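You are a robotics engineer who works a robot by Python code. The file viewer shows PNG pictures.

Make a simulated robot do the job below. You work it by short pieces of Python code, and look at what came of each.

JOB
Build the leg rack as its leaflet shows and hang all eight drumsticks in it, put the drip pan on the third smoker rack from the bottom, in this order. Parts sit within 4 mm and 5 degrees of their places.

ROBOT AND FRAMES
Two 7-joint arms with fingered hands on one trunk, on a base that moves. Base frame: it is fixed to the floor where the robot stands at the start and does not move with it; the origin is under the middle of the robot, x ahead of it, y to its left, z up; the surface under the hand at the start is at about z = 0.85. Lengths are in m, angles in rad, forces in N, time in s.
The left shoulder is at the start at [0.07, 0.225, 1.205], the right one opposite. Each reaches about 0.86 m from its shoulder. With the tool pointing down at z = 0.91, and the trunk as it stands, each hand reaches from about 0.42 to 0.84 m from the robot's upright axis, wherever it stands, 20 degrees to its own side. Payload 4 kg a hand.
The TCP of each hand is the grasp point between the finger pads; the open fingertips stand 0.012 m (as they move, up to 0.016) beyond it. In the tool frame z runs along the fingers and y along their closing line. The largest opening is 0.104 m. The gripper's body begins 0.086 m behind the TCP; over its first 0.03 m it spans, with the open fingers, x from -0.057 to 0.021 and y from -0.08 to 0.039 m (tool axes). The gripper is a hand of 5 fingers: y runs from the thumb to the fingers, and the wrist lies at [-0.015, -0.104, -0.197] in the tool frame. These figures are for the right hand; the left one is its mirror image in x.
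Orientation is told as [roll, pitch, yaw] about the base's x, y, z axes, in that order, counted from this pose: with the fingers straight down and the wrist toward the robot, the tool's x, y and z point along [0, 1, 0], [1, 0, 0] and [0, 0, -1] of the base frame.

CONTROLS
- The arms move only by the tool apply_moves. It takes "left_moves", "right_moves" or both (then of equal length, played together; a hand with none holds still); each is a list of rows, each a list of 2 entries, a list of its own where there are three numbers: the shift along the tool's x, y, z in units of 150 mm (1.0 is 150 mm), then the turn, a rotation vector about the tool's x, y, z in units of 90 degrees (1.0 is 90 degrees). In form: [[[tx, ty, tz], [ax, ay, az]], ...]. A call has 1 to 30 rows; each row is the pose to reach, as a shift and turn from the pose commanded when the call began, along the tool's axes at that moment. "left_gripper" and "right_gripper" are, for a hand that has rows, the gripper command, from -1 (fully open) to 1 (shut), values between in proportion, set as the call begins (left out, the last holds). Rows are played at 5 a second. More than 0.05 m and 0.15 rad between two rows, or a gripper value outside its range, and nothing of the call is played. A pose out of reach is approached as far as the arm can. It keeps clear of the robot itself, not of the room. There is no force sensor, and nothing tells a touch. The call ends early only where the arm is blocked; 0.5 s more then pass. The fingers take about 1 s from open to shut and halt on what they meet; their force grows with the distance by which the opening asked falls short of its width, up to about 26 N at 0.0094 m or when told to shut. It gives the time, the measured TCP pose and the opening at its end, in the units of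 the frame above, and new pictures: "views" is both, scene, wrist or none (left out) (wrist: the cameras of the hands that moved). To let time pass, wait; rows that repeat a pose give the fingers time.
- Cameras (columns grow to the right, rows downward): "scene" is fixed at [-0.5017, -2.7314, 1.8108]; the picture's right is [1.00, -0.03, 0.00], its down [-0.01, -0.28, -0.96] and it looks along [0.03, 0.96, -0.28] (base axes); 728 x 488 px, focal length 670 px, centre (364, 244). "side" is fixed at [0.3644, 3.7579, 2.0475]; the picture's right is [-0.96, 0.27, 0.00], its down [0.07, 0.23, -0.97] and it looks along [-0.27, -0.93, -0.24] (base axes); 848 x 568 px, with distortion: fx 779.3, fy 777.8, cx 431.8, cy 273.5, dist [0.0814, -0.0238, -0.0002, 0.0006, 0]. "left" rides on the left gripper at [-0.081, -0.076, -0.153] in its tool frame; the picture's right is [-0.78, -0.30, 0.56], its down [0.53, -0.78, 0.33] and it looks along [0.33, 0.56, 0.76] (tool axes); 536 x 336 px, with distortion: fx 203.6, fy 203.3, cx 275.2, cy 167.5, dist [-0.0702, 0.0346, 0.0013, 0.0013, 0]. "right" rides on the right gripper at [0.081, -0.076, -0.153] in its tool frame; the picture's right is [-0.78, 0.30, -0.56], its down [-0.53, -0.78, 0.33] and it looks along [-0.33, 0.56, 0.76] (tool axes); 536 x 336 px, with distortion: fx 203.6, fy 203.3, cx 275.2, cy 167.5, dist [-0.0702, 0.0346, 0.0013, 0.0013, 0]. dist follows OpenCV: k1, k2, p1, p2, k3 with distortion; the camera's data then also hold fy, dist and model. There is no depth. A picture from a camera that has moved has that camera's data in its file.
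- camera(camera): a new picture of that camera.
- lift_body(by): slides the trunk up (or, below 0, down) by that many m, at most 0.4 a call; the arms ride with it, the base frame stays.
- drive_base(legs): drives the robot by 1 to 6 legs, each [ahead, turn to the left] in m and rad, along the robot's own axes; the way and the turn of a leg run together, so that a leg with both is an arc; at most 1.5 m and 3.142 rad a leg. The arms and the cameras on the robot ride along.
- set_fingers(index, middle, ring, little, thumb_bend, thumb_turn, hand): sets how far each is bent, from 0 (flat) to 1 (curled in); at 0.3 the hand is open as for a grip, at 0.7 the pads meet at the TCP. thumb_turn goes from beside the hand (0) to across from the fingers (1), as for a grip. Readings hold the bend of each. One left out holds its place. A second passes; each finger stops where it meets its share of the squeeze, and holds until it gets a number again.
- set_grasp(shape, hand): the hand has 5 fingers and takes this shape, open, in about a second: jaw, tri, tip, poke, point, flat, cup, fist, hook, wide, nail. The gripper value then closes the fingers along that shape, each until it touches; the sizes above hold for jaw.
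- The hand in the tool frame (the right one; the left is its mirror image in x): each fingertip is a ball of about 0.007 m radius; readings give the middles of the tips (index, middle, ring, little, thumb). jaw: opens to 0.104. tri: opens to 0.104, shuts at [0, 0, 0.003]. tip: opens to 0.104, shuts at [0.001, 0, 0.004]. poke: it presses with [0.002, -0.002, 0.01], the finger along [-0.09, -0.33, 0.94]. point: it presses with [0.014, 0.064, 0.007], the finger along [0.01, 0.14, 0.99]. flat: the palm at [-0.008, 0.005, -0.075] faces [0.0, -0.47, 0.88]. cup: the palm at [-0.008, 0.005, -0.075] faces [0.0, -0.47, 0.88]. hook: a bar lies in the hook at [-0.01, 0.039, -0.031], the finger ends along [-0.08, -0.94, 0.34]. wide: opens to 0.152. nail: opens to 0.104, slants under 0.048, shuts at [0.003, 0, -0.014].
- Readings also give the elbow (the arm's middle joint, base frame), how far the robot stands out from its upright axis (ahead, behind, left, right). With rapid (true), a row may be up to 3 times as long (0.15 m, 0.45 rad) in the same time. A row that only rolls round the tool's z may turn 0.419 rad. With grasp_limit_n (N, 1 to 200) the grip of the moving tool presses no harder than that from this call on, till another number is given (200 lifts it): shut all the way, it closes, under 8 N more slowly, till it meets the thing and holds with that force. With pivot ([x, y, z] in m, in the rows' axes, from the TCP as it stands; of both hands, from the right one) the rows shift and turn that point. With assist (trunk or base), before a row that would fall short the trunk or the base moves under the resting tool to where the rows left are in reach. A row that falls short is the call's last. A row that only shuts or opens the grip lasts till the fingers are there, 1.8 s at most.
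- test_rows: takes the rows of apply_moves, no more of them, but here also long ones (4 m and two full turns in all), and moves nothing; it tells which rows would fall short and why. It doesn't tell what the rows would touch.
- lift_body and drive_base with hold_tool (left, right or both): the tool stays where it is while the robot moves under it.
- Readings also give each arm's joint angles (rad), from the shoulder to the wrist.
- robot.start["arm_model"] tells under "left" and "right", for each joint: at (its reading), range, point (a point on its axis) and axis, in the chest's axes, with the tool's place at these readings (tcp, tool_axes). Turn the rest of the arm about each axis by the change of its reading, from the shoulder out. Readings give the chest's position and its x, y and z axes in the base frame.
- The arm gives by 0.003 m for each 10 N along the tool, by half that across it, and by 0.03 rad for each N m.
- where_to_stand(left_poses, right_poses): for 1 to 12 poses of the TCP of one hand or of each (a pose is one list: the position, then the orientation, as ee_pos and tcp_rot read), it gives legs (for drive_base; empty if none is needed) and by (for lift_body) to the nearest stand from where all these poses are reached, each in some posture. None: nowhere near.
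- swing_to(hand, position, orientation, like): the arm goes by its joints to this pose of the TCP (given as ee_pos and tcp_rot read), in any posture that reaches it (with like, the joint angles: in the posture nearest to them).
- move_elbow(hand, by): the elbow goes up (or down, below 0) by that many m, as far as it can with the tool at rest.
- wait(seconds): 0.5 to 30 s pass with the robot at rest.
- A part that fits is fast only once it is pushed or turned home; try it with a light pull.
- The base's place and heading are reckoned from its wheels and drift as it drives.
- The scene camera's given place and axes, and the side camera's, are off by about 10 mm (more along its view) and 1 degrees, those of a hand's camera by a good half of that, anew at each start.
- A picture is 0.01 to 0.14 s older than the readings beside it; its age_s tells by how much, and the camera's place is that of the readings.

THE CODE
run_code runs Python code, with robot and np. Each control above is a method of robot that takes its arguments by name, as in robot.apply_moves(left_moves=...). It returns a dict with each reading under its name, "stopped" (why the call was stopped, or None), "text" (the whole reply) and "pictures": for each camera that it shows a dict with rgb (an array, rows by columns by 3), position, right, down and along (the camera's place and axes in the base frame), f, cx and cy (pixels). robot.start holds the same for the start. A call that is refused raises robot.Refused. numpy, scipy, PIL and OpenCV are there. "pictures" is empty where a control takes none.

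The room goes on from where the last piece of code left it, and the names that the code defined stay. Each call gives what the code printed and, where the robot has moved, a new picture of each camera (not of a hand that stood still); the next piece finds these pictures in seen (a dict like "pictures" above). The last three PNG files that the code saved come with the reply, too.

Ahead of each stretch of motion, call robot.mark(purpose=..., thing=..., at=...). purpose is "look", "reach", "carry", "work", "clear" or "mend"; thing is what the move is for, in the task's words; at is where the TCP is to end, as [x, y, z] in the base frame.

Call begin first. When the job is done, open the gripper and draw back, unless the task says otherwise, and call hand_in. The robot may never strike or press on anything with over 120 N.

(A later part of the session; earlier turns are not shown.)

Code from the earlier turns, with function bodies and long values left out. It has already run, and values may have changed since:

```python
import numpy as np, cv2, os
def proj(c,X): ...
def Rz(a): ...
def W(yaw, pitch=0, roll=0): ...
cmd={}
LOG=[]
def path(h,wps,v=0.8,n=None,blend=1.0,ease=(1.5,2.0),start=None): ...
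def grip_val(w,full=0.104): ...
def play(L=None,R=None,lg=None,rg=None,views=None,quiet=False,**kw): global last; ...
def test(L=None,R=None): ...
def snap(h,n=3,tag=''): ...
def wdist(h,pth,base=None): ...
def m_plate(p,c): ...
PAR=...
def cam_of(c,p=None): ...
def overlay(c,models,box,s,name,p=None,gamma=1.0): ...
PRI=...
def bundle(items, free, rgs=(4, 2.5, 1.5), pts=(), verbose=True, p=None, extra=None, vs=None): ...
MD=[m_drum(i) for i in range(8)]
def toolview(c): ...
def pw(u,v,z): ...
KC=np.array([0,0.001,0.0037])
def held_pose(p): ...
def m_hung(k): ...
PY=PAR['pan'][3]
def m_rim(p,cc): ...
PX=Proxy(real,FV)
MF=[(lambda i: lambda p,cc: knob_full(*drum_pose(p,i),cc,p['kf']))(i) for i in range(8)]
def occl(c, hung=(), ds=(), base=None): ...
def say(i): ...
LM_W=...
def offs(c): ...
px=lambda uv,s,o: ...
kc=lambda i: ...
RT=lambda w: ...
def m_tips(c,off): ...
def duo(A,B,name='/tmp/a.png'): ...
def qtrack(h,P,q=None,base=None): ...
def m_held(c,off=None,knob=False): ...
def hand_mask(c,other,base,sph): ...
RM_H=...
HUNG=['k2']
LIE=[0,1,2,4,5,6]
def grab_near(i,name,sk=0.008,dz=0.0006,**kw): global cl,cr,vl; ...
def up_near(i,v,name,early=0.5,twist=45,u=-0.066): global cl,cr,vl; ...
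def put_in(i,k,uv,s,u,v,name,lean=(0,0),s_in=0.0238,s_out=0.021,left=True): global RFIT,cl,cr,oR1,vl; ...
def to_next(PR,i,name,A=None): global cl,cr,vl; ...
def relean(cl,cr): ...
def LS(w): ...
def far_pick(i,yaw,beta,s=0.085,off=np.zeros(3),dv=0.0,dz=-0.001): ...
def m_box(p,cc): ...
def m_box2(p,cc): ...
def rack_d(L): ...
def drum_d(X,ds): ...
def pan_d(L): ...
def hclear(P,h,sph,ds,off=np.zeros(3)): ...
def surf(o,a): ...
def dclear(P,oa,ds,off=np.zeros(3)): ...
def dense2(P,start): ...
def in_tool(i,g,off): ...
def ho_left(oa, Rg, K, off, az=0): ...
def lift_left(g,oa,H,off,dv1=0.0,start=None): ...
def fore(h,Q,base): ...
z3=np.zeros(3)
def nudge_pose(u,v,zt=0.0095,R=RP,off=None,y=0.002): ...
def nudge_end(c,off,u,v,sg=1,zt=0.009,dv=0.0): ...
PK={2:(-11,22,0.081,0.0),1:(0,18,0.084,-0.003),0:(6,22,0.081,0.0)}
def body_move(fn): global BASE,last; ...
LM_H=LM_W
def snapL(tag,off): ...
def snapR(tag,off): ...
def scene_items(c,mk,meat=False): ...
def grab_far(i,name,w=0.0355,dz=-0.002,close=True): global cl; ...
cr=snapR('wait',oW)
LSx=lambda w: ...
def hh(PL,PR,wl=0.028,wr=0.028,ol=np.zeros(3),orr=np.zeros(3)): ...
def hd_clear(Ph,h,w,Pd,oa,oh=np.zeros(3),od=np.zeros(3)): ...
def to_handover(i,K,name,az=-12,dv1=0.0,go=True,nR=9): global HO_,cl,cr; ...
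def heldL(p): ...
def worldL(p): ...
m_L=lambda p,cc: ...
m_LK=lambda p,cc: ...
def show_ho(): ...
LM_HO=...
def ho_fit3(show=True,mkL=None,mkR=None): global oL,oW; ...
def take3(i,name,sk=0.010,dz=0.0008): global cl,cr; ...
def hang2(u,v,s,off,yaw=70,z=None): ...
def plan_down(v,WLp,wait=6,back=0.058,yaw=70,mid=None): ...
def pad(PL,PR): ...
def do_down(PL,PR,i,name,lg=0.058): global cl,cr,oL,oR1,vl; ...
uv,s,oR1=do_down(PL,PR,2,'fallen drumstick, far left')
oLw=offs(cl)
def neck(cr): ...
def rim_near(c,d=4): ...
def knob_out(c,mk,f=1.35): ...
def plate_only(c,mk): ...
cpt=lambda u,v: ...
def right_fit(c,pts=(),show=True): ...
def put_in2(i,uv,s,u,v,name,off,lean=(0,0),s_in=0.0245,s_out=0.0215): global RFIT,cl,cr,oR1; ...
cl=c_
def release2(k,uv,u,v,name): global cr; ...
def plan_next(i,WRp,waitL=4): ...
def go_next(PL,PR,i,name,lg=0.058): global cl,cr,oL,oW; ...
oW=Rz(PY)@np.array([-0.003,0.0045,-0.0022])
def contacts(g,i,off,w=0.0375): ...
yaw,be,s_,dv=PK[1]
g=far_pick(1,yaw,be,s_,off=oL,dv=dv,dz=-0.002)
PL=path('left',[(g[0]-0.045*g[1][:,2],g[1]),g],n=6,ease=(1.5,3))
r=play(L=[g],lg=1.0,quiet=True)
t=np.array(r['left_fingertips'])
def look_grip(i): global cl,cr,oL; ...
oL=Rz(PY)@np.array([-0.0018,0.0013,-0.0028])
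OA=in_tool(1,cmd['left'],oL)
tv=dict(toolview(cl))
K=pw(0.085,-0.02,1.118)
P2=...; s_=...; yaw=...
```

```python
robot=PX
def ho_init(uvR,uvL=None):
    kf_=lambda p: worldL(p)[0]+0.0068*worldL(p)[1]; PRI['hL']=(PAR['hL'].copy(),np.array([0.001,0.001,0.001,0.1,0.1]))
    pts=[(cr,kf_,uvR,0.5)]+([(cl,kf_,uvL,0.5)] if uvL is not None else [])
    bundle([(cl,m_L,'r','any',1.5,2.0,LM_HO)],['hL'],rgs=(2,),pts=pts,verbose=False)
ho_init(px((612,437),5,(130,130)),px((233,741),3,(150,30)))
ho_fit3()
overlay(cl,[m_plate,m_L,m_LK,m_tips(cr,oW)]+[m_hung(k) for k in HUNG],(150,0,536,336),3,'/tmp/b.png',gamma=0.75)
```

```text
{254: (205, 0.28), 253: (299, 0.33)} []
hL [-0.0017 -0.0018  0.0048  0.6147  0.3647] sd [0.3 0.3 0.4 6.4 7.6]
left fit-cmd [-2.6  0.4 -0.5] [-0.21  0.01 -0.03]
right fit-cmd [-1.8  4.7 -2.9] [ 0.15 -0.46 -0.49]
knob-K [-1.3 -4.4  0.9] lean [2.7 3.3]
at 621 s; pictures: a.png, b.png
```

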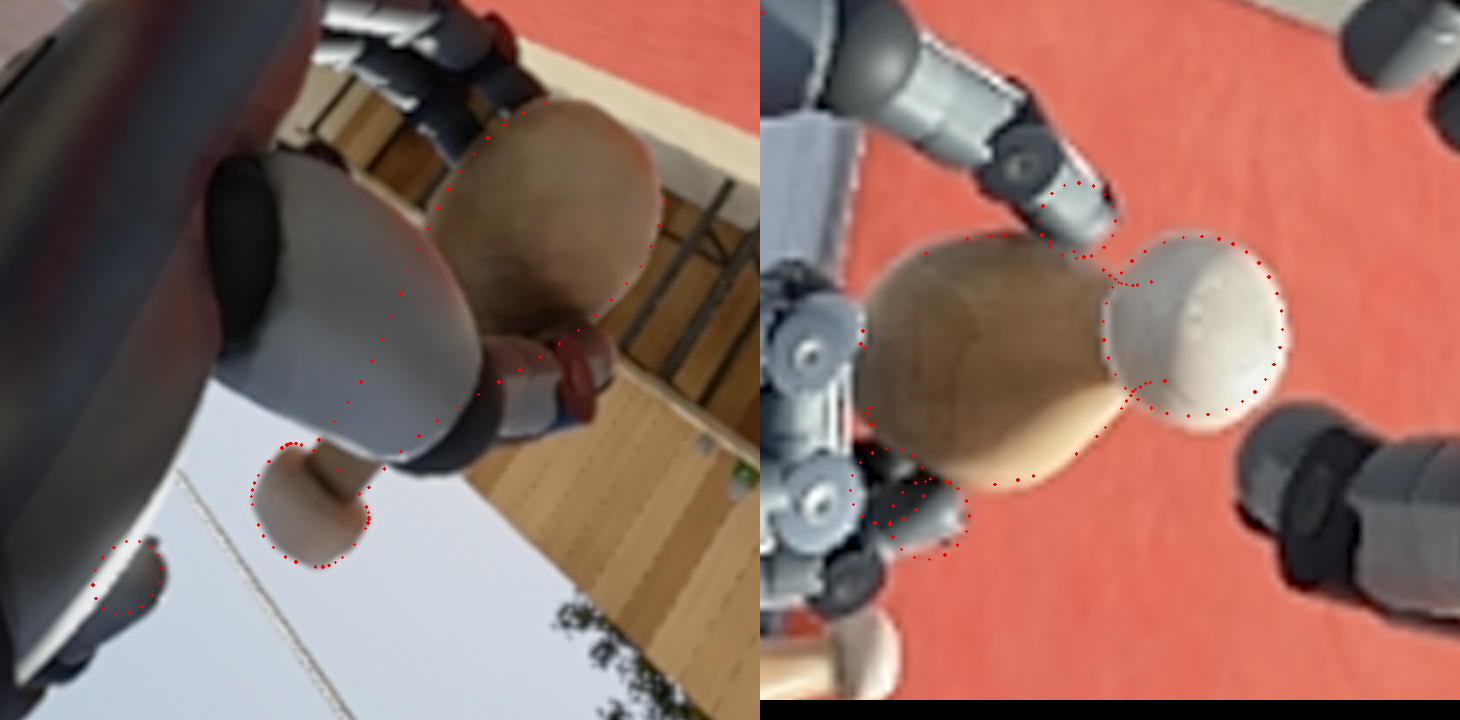

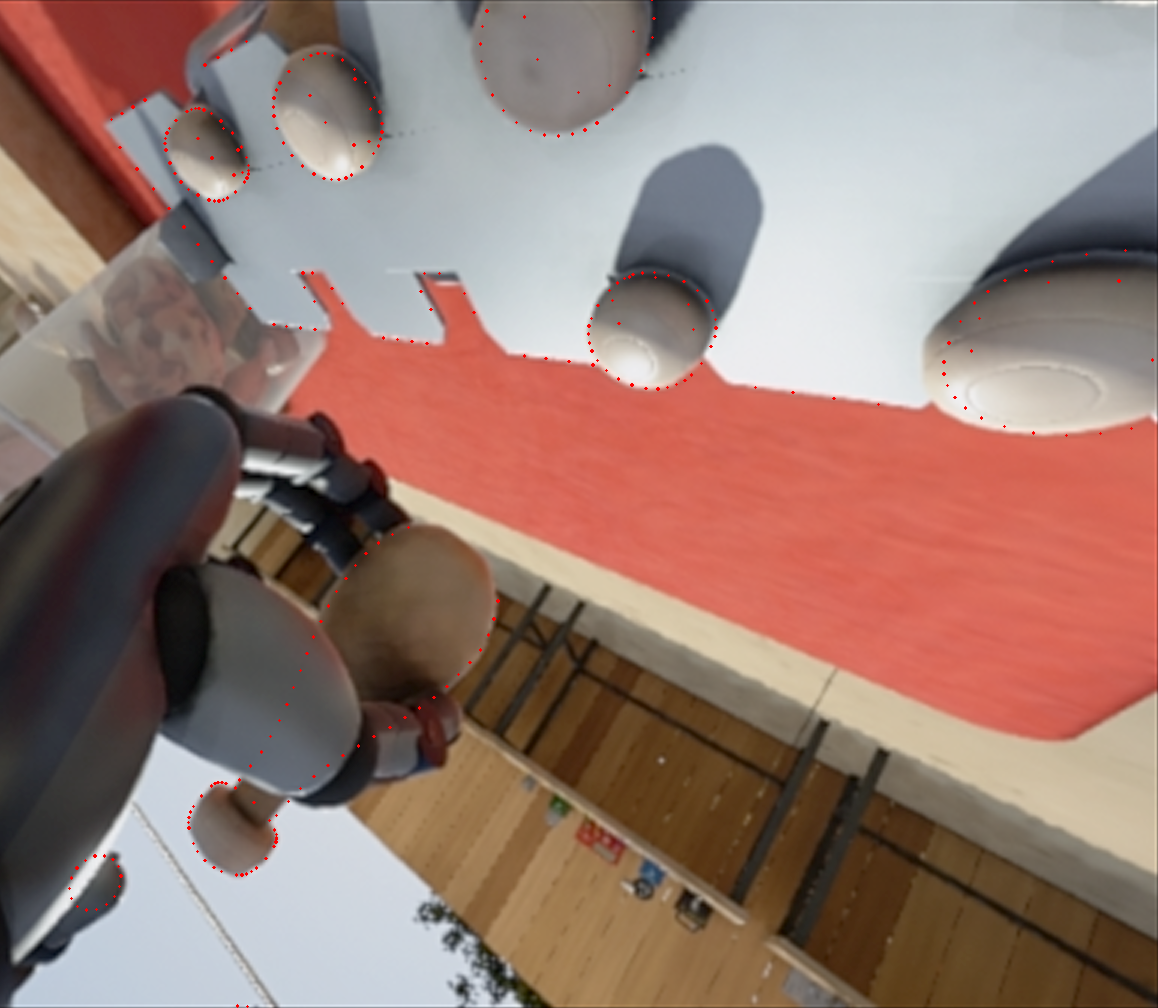

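```python
robot=PX
sp,t=take3(1,'fallen drumstick, far middle',dz=0.0005)
WL=(pw(0.10,0.125,1.045),Rz(PY)@W(-90,0))
PL,PR=plan_down(-0.032,WL,wait=8)
```

```text
hands [25.]
623.1 [[0.0093, 0.0129, 0.0053], [-0.0082, 0.0161, 0.004], [0.0, -0.0217, 0.0028]] span 0.0362
16 17 left-drum [  0.   0.   3.  25.  29.  28.  34.  45.  49.  51.  60.  66.  79.  95. 108. 115. 117.] hands 24.0 left-rack [145  45  47] drum [15  8 18] right [105  11  35]
at 623 s; pictures: scene, right, side, a.png
```

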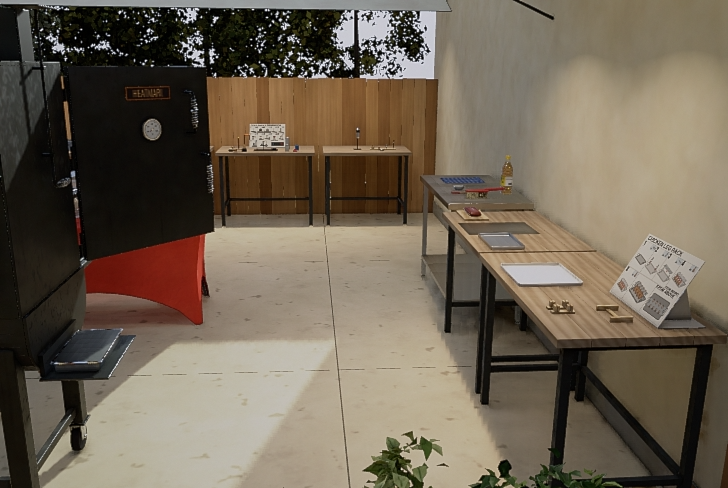

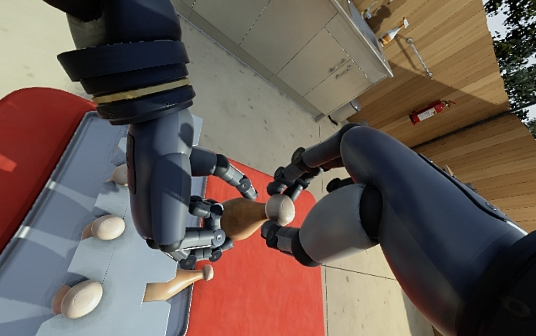

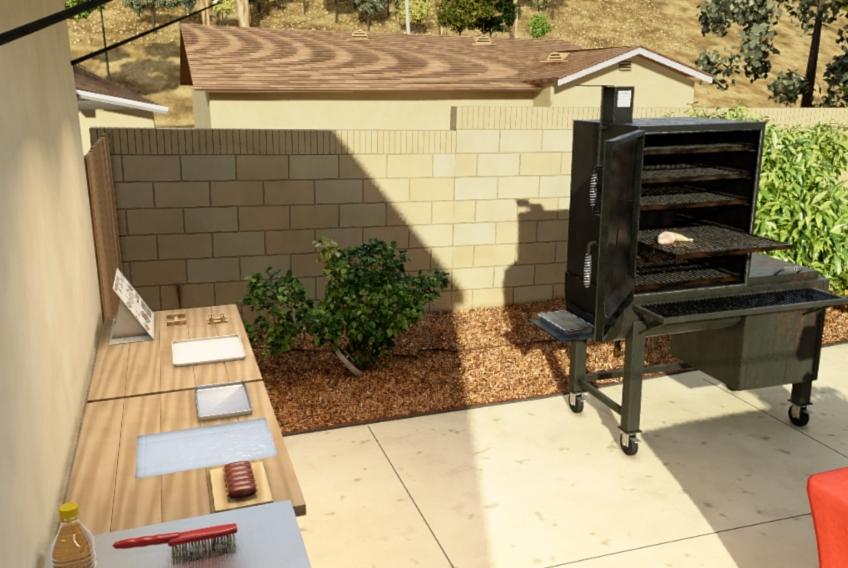

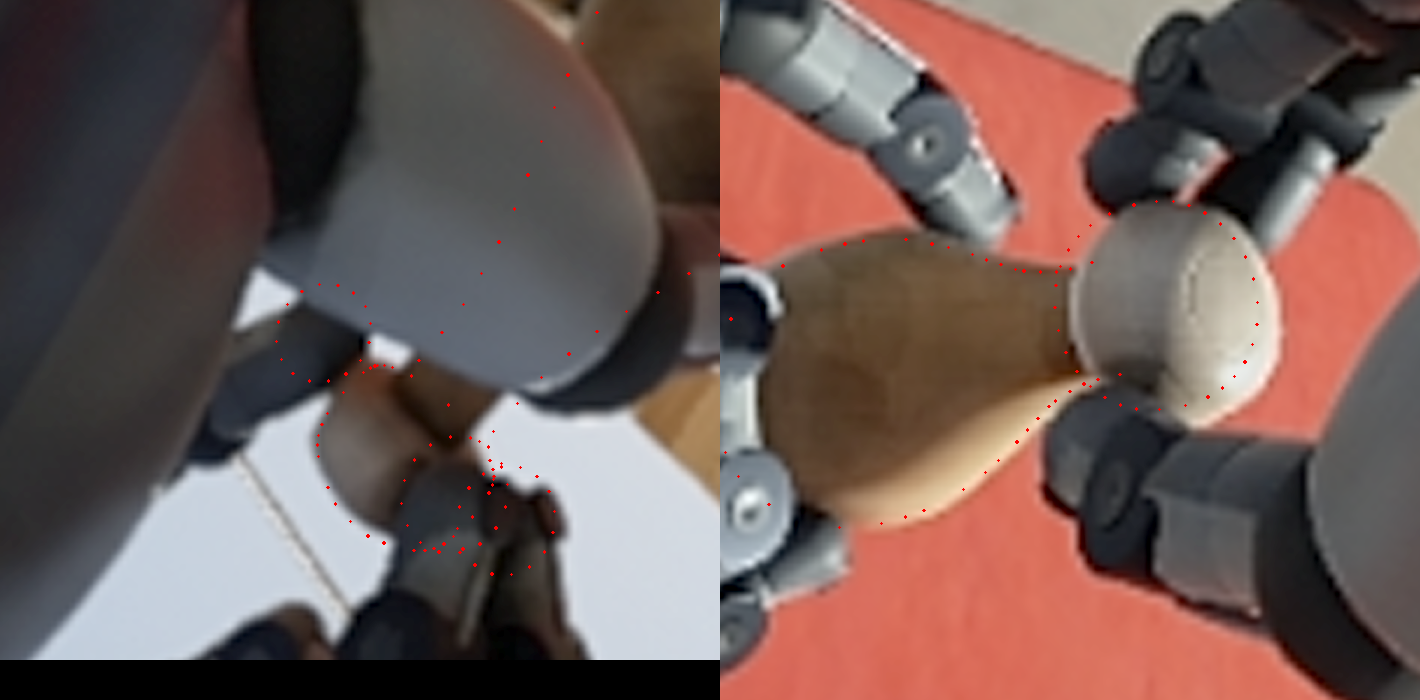

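```python
robot=PX
def refit_depth(cr):
    t=cr['tips']; cy=(t[0,1]+t[1,1])/2; yc=t[4,1]+(cy-t[4,1])*19/35.7; xc=(t[0,0]+t[1,0])/2
    mkk=np.ones((336,536),bool); mkk[214:240,255:286]=False; PRI['hD']=(PAR['hD'].copy(),np.array([0.0009,0.0009,0.003,0.02,0.02]))
    bundle([(cr,m_held(cr,knob=True),'gr','any',3,0.7,mkk)],['hD'],rgs=(4,2.5,1.5),verbose=False); o,a=held_pose(PAR); print('hD',PAR['hD'],'tips at s',[round(float((x-o)@a)*1000,1) for x in t[[0,1,4]]])
refit_depth(cr)
oW=Rz(PY)@np.array([-0.0015,0.005,-0.0025])
PL,PR=plan_down(-0.032,WL,wait=8)
PL,PR=pad(PL,PR); robot.mark(purpose='carry',thing='fallen drumstick, far middle',at=list(map(float,PR[-1][0])))
r=play(L=PL,R=PR,lg=grip_val(0.068),quiet=True); t=np.array(r['right_fingertips']); print(r['time_s'],r['stopped'],t[[0,1,4]].tolist(),'span',round((t[0,1]+t[1,1])/2-t[4,1],4))
cl=snapL('wait',oLw); cr=snapR('pre 1',oW); refit_depth(cr); relean(cl,cr)
uv,s,o2=right_fit(cr)
bundle(scene_items(cl,hand_mask(cl,cr,LM_W,RT(0.018))),['v%d'%cl['id']],rgs=(3,2,1.5),vs=np.array([.003]*3+[.006]*3),verbose=False); offs(cl)
overlay(cl,[m_plate,m_tips(cr,o2),m_held(cr),m_held(cr,knob=True)]+[m_hung(k) for k in HUNG],(240,50,360,170),8,'/tmp/b.png',gamma=0.75)
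```

```text
hD [-0.0004 -0.0038 -0.0105  0.045  -0.0219] tips at s [15.9, 13.7, 13.7]
16 17 left-drum [  1.   1.   4.  25.  29.  28.  35.  46.  50.  52.  61.  66.  79.  94. 108. 115. 117.] hands 23.0 left-rack [145  45  47] drum [15  8 18] right [101   8  33]
628.3 None [[0.0085, 0.0135, 0.0042], [-0.0095, 0.0159, 0.0043], [0.0004, -0.0202, 0.0034]] span 0.0349
hD [ 0.0003 -0.0037 -0.0125  0.0484 -0.0216] tips at s [16.7, 15.9, 16.2]
right fit-cmd [-3.2  5.2 -2.1] [ 0.62 -0.68 -0.26]
neck at u,v [ 63.1 -30.8] plate top at s 26.9 lean [-0.6  1.3] tips over plate [3.3, 4.2, 3.3]
left fit-cmd [-3.6 -0.8 -1.7] [ 0.81 -0.33 -0.11]
at 628 s; pictures: scene, right, left, side, a.png, b.png
```

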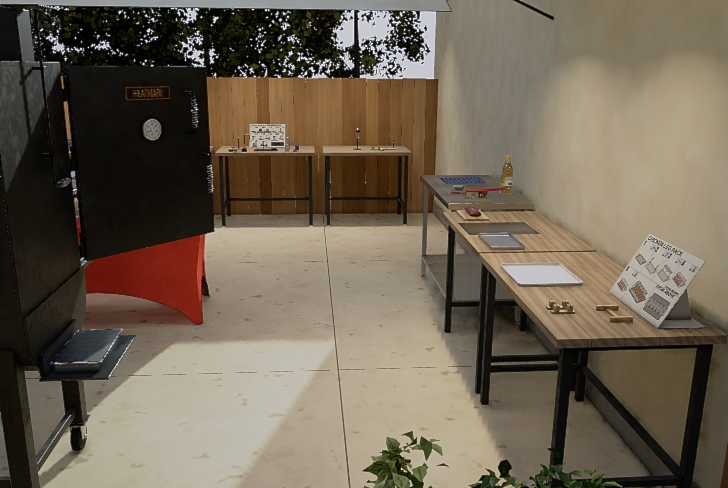

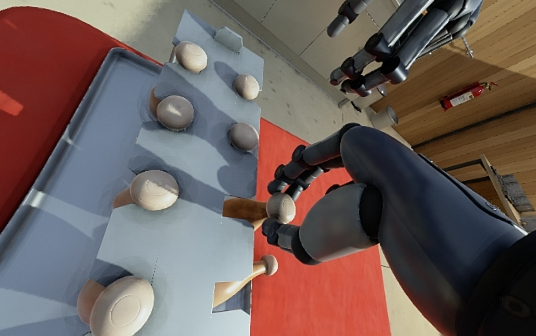

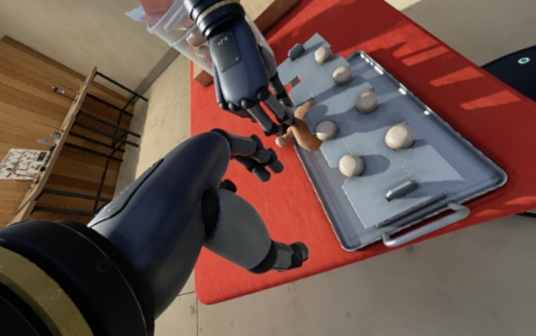

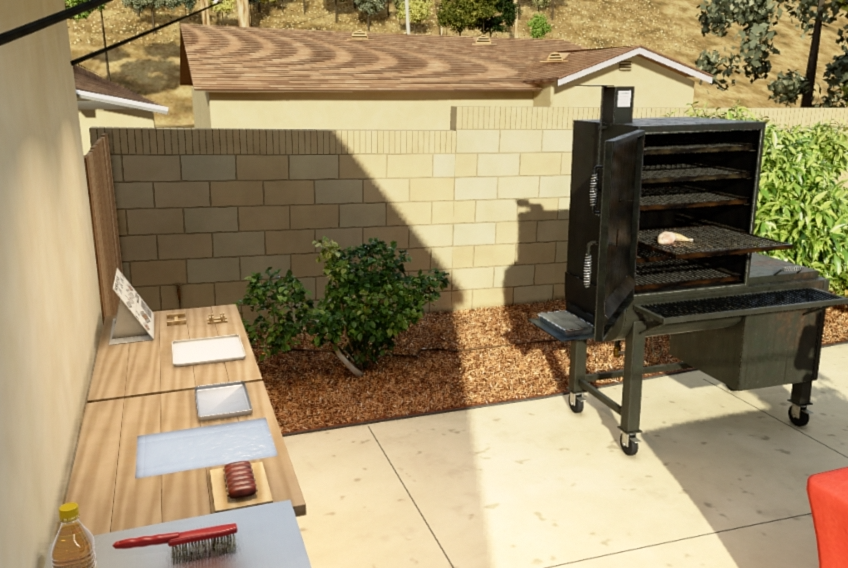

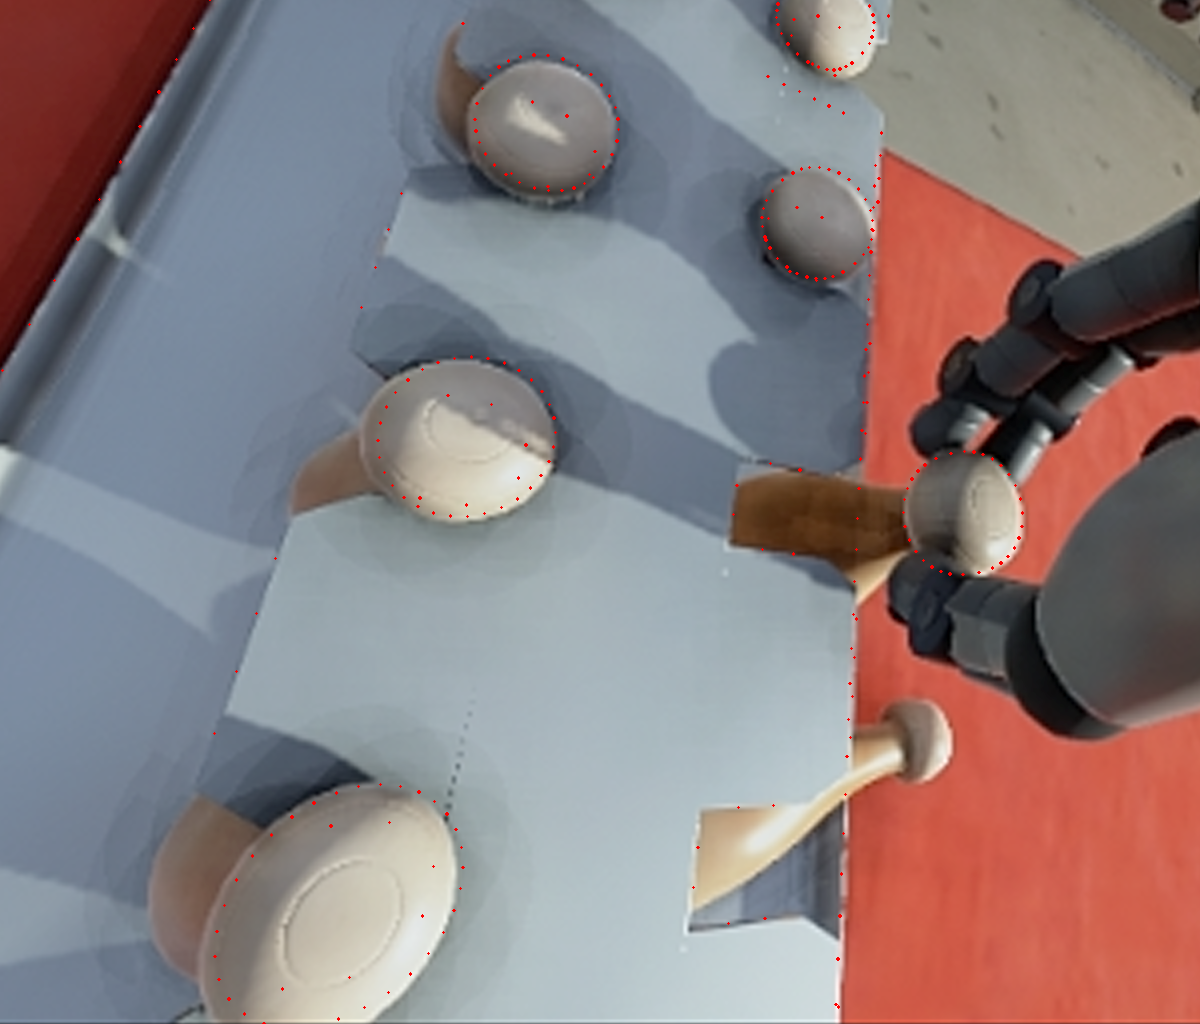

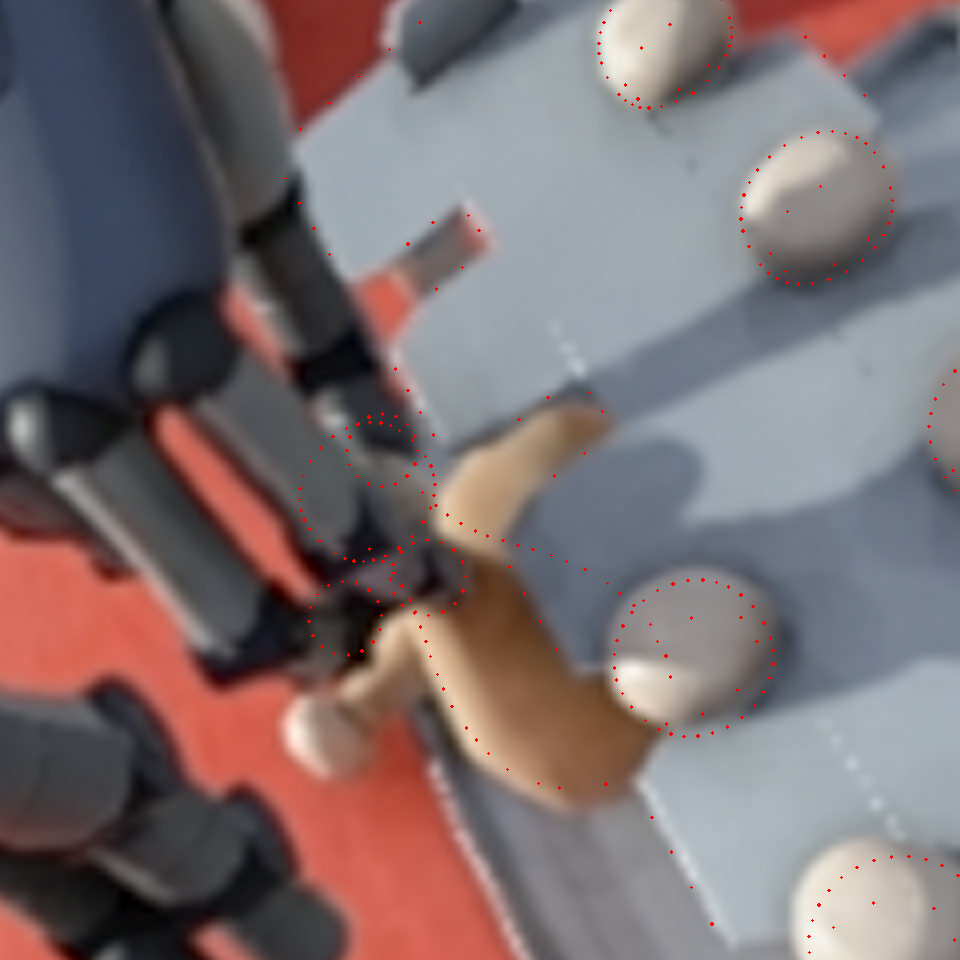

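```python
robot=PX
VR=[c for c in LOG[243:] if c['h']=='right' and c['tag'] in ('pre 2','in 2','rel k3','pre 1')]; VLs=[c for c in LOG[236:] if c['h']=='left' and c['tag'] in ('hover 2','hover 1','grip 2','HO 1')]
print([(c['id'],c['tag']) for c in VR+VLs]); kf0=PAR['kf'].copy()
def knob_items(c,ks,mk,sig=0.8):
    return [(c,m_hung(k),'nrb','out',3,sig,mk) for k in ks]
def avail(c): return [k for k in HUNG if not (k=='k3' and c['id']<248)]
for k in HUNG: PRI[k]=(np.array([PAR[k][0],PAR[k][1],0]),np.array([0.01,0.01,0.00001])); PAR[k][2]=0
PRI['kf']=(kf0.copy(),np.array([0.1,0.002,0.2]))
it=[]
for c in VR: it+=plate_only(c,RM_H&~np.pad(np.ones((44,38),bool),((183,109),(260,238))))+knob_items(c,[k for k in avail(c) if k!='k3' or c['tag']=='pre 1'],RM_H)
for c in VLs: it+=plate_only(c,LM_HO&LM_W)+knob_items(c,avail(c),LM_HO&LM_W)
bundle(it,['kf']+HUNG+['v%d'%c['id'] for c in VR+VLs],rgs=(4,2.5,1.5),vs=np.array([.003]*3+[.006]*3),verbose=['kf']+HUNG)
overlay(cr,[m_plate,m_rim,m_held(cr,knob=True)]+[m_hung(k) for k in HUNG],(60,20,320,336),3.3,'/tmp/a.png',gamma=0.85)
```

```text
[(245, 'pre 2'), (246, 'in 2'), (248, 'rel k3'), (258, 'pre 1'), (236, 'hover 2'), (238, 'grip 2'), (249, 'hover 1'), (253, 'HO 1')]
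{245: (137, 0.3), 246: (120, 0.27), 248: (124, 0.27), 258: (280, 0.36), 236: (225, 0.37), 238: (219, 0.33), 249: (240, 0.32), 253: (188, 0.29)} []
kf [ 1.0395 -0.0007  0.9769] sd [ 2.9  0.1 14.2]
k2 [0.0308 0.034  0.    ] sd [0.1 0.1 0. ]
k4 [-0.031  -0.0959 -0.    ] sd [0.1 0.2 0. ]
k5 [-0.0302 -0.0315 -0.    ] sd [0.1 0.1 0. ]
k6 [-0.0315  0.0316 -0.    ] sd [0.1 0.1 0. ]
k7 [-0.0314  0.0968 -0.    ] sd [0.1 0.1 0. ]
k3 [0.0284 0.0961 0.    ] sd [0.1 0.2 0. ]
at 628 s; pictures: a.png
```

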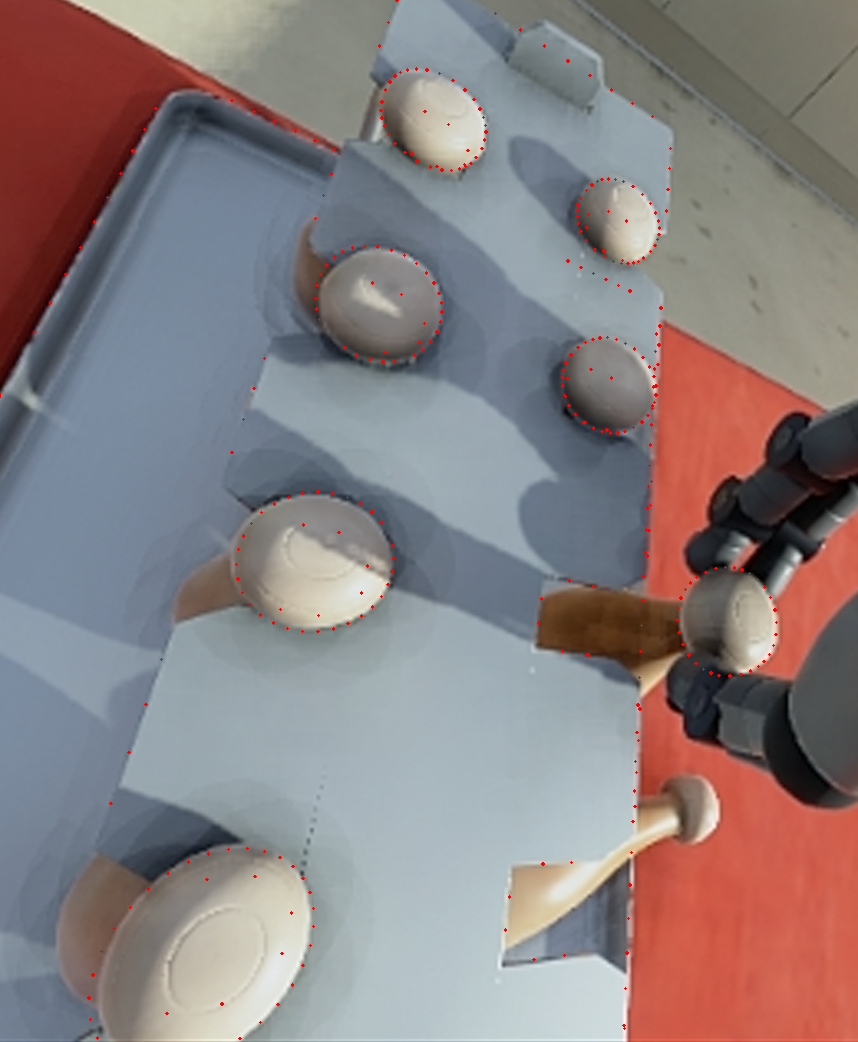

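```python
robot=PX
PAR['kf']=np.array([1.015,-0.0005,1.02])
def held_refit(cl,cr,left=True):
    t=cr['tips']; cy=(t[0,1]+t[1,1])/2; yc=t[4,1]+(cy-t[4,1])*19/35.7; xc=(t[0,0]+t[1,0])/2
    def ex(q):
        o,a=held_pose(q); X=o+(0.0038-o[2])/a[2]*a; return np.array([(X[0]-xc)/0.0004,(X[1]-yc)/0.0004])
    mkk=np.ones((336,536),bool); mkk[214:240,255:286]=False; PRI['hD']=(np.r_[xc,yc,-0.007,PAR['hD'][3:]],np.array([0.004,0.004,0.002,0.05,0.05])); PAR['hD'][:3]=xc,yc,-0.008
    kn=np.zeros((336,536),np.uint8); cv2.circle(kn,(279,206),19,1,-1); kn=kn==0
    it=[(cr,m_held(cr,knob=True),'gr','any',3,1.0,mkk),(cr,m_held(cr),'rb','any',4,1.0,occl(cr,[],[],RM_H&kn))]
    if left: it+=[(cl,m_held(cr),'rb','any',3,0.8,occl(cl,HUNG,[],hand_mask(cl,cr,LM_W,RT(0.018))))]
    bundle(it,['hD'],rgs=(4,2.5,1.5),verbose=False,extra=ex); o,a=held_pose(PAR); print('hD',PAR['hD'],'tips at s',[round(float((x-o)@a)*1000,1) for x in t[[0,1,4]]]); return neck(cr)
uv,s,o2=held_refit(cl,cr)
duo(overlay(cl,[m_plate,m_tips(cr,o2),m_held(cr),m_held(cr,knob=True)],(260,90,340,170),8,None,gamma=0.75),overlay(cr,[m_plate,m_held(cr),m_held(cr,knob=True)],(210,170,310,250),8,None,gamma=0.8))
```

```text
hD [-0.0015 -0.0018 -0.0096  0.057   0.0138] tips at s [14.6, 13.7, 12.9]
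right fit-cmd [-3.2  5.2 -1.9] [ 0.53 -0.58 -0.28]
neck at u,v [ 66.3 -29.2] plate top at s 24.3 lean [0.7 2.6] tips over plate [3.4, 4.4, 3.5]
at 628 s; pictures: a.png
```

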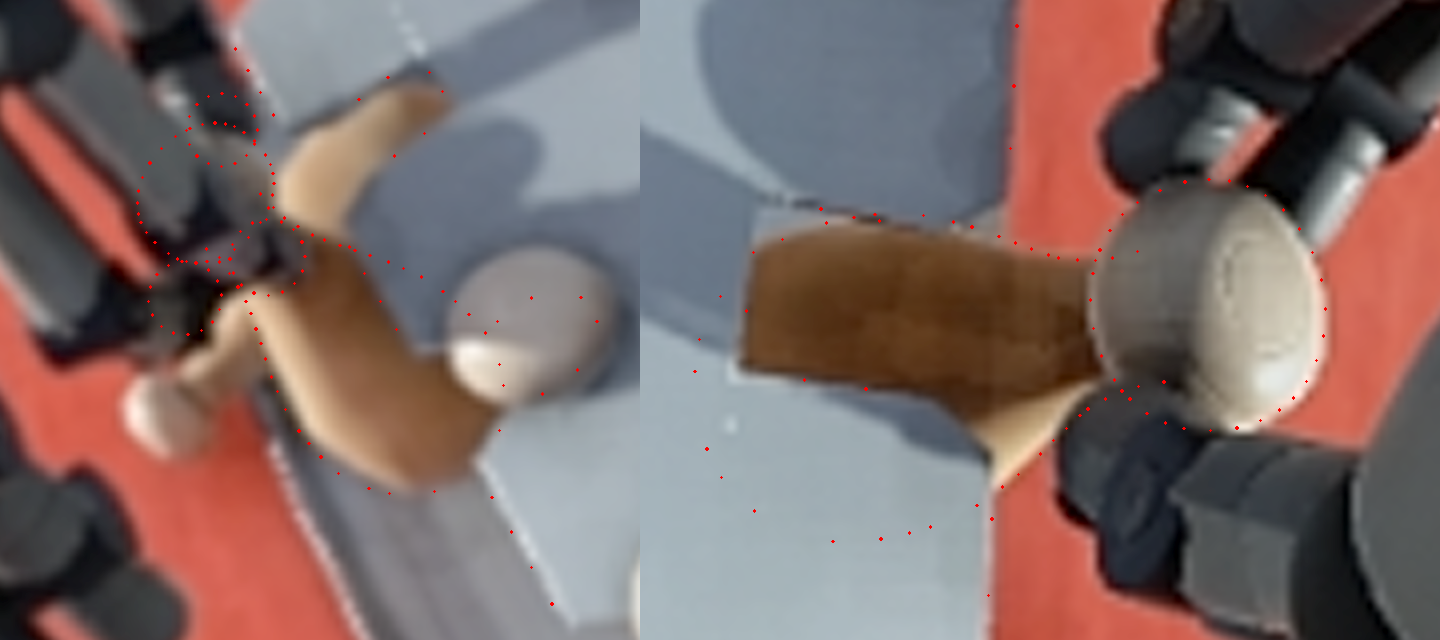

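```python
robot=PX
uv,s=put_in2(1,uv,s,0.0287,-0.0326,'fallen drumstick, far middle',o2,lean=(0,1.0),s_in=0.0252,s_out=0.024)
assert abs(uv[0]-0.029)<0.003 and abs(uv[1]+0.032)<0.0025
A=release2('k1',uv,0.029,-0.032,'far middle drumstick'); A.save('/tmp/b.png'); assert abs(PAR['k1'][0]-0.03)<0.005
oL=Rz(PY)@np.array([-0.002,0.0013,-0.0028]); oW=Rz(PY)@np.array([-0.002,0.005,-0.0026])
for yaw,be,s_ in ((6,22,0.081),(3,22,0.081),(9,24,0.08),(6,24,0.079)):
    g=far_pick(0,yaw,be,s_,dz=-0.002); P=[(g[0]-d*g[1][:,2],g[1]) for d in (0.068,0.045,0.03,0.02,0.01,0)]
    print(yaw,be,s_,hclear(P,'left',LS(0.0355),HUNG).min(0),'own',hclear(P,'left',LS(0.0355),[0])[:,2].min(),contacts(g,0,z3),wdist('left',P).max().round(3))
```

```text
629.6 None [[0.0085, 0.0135, 0.0042], [-0.0095, 0.0159, 0.0043], [0.0004, -0.0202, 0.0034]] span 0.0349
right fit-cmd [-0.7  4.9 -2.1] [ 0.74 -0.15  0.03]
neck at u,v [ 31.1 -32.8] plate top at s 23.8 lean [-0.4  1.4] tips over plate [2.6, 3.3, 3.5]
k1 [ 28.3 -32.3   0. ]
6 22 0.081 [10  7  2] own 4 y 31 s 93 n(3,-3) | y 27 s 77 n(18,5) | y -29 s 79 n(2,4) 0.612
3 22 0.081 [10  7  5] own 4 y 31 s 94 n(2,-3) | y 27 s 78 n(19,5) | y -29 s 77 n(1,4) 0.619
9 24 0.08 [10  8  2] own 5 y 31 s 90 n(3,-4) | y 27 s 75 n(18,5) | y -29 s 79 n(5,3) 0.613
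6 24 0.079 [10  8  4] own 4 y 31 s 91 n(6,-5) | y 27 s 75 n(21,4) | y -29 s 77 n(4,3) 0.622
at 631 s; pictures: scene, right, side, a.png, b.png
```

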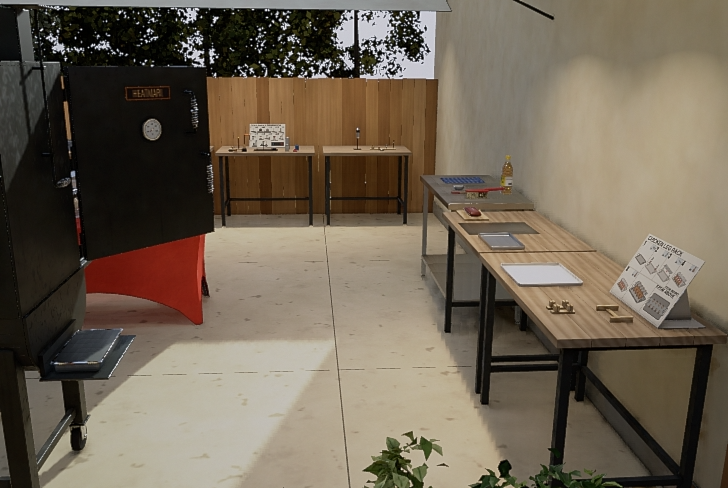

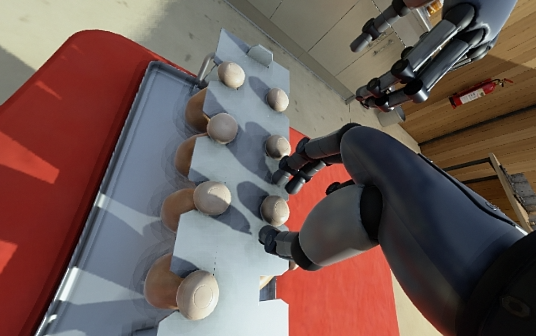

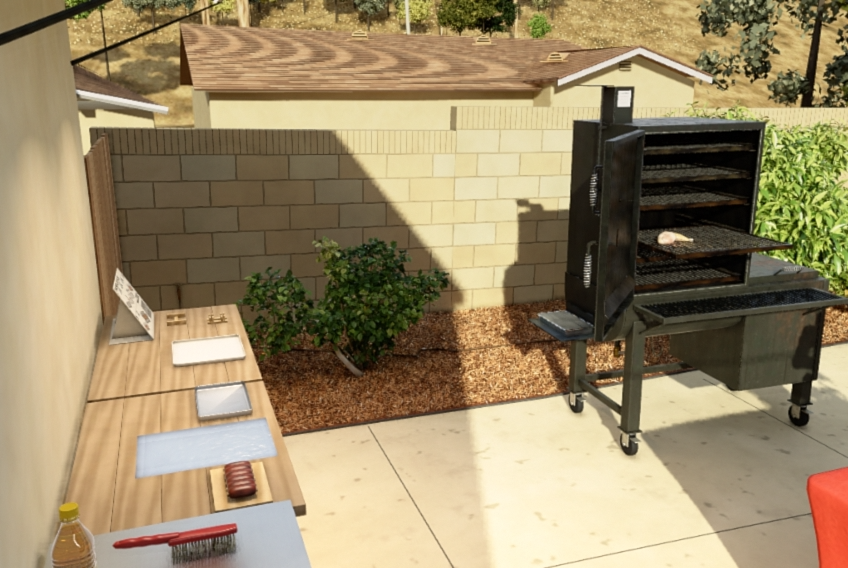

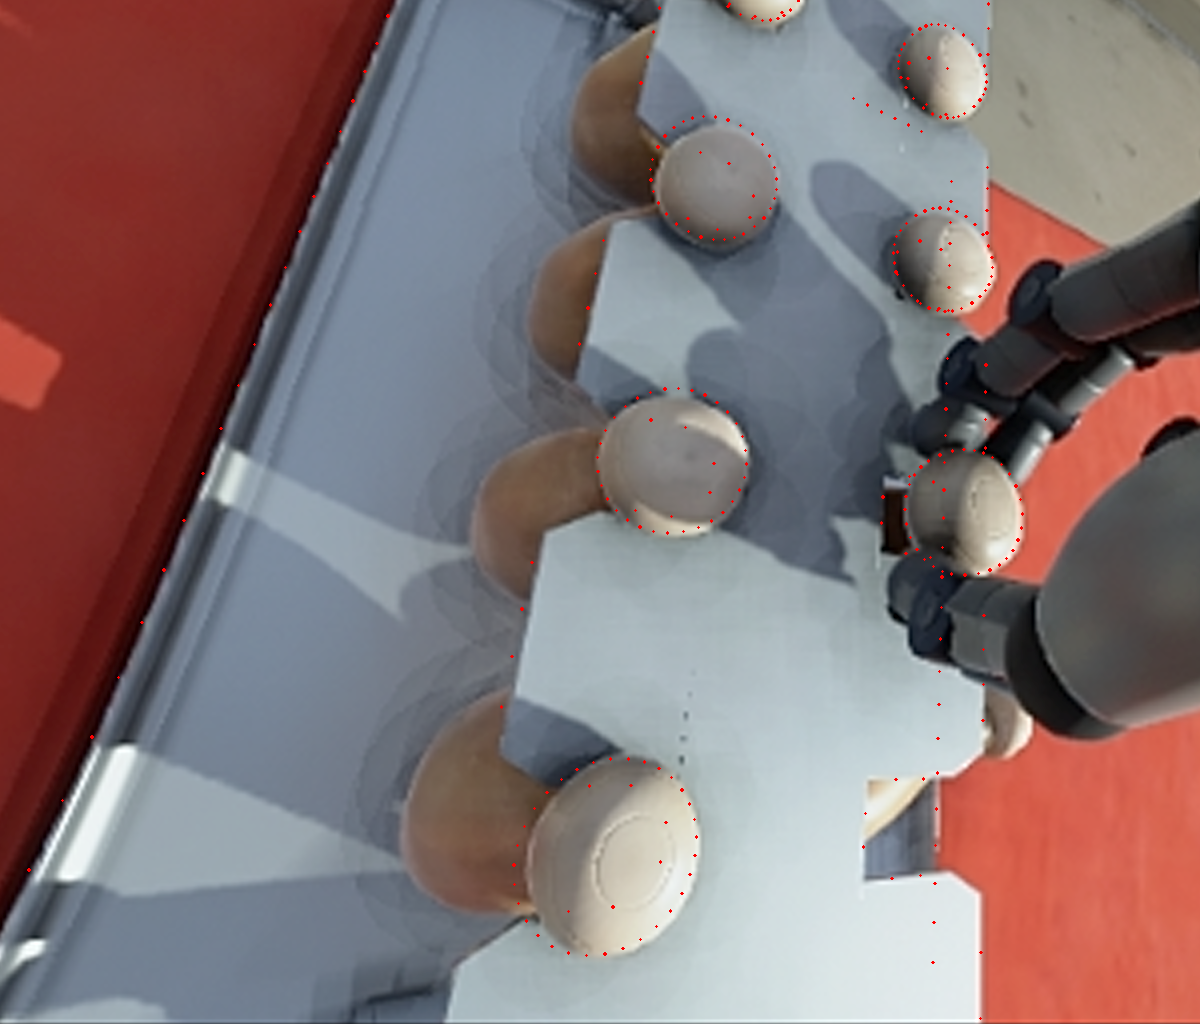

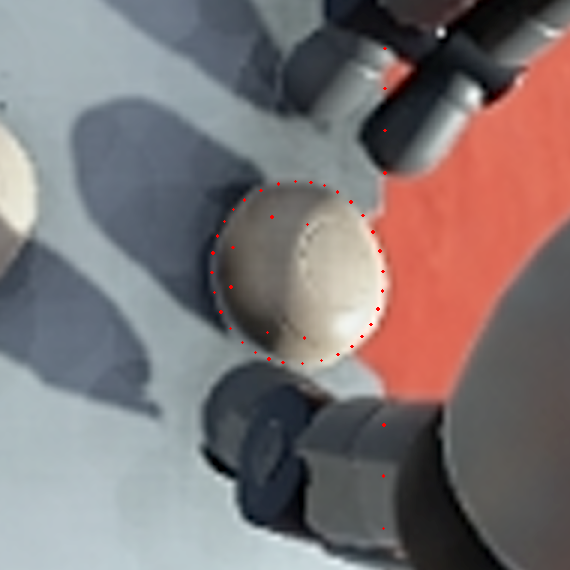

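```python
robot=PX
PK[0]=(4,22,0.081,0.0)
WR=(pw(0.02,-0.22,1.15),Rz(PY)@W(60,8))
PL,PR=plan_next(0,WR,waitL=5); assert hh(PL,PR,0.037,0.028,oL,oR1).min()>25 and hclear(PL,'left',LS(0.037),LIE+HUNG,oL).min()>=8
go_next(PL,PR,0,'fallen drumstick, far right',lg=0.056)
```

```text
14 hands 70.0 left [62 21 36] right [122  13   8] w 0.618 0.387
634.1 None [1.452, -0.01, -1.737, 0.691, 2.374, -1.206, -0.867] [0.6153, 0.4949, 1.1808] [[-0.0089, 0.035, 0.004], [0.0092, 0.036, 0.0038], [-0.0005, -0.0359, 0.0025]]
left fit-cmd [-3.8 -0.8 -2.9] [ 0.45  0.13 -0.35]
right fit-cmd [-1.4  7.7 -2.6] [ 0.52  0.06 -0.47]
at 634 s; pictures: scene, right, left, side, a.png
```

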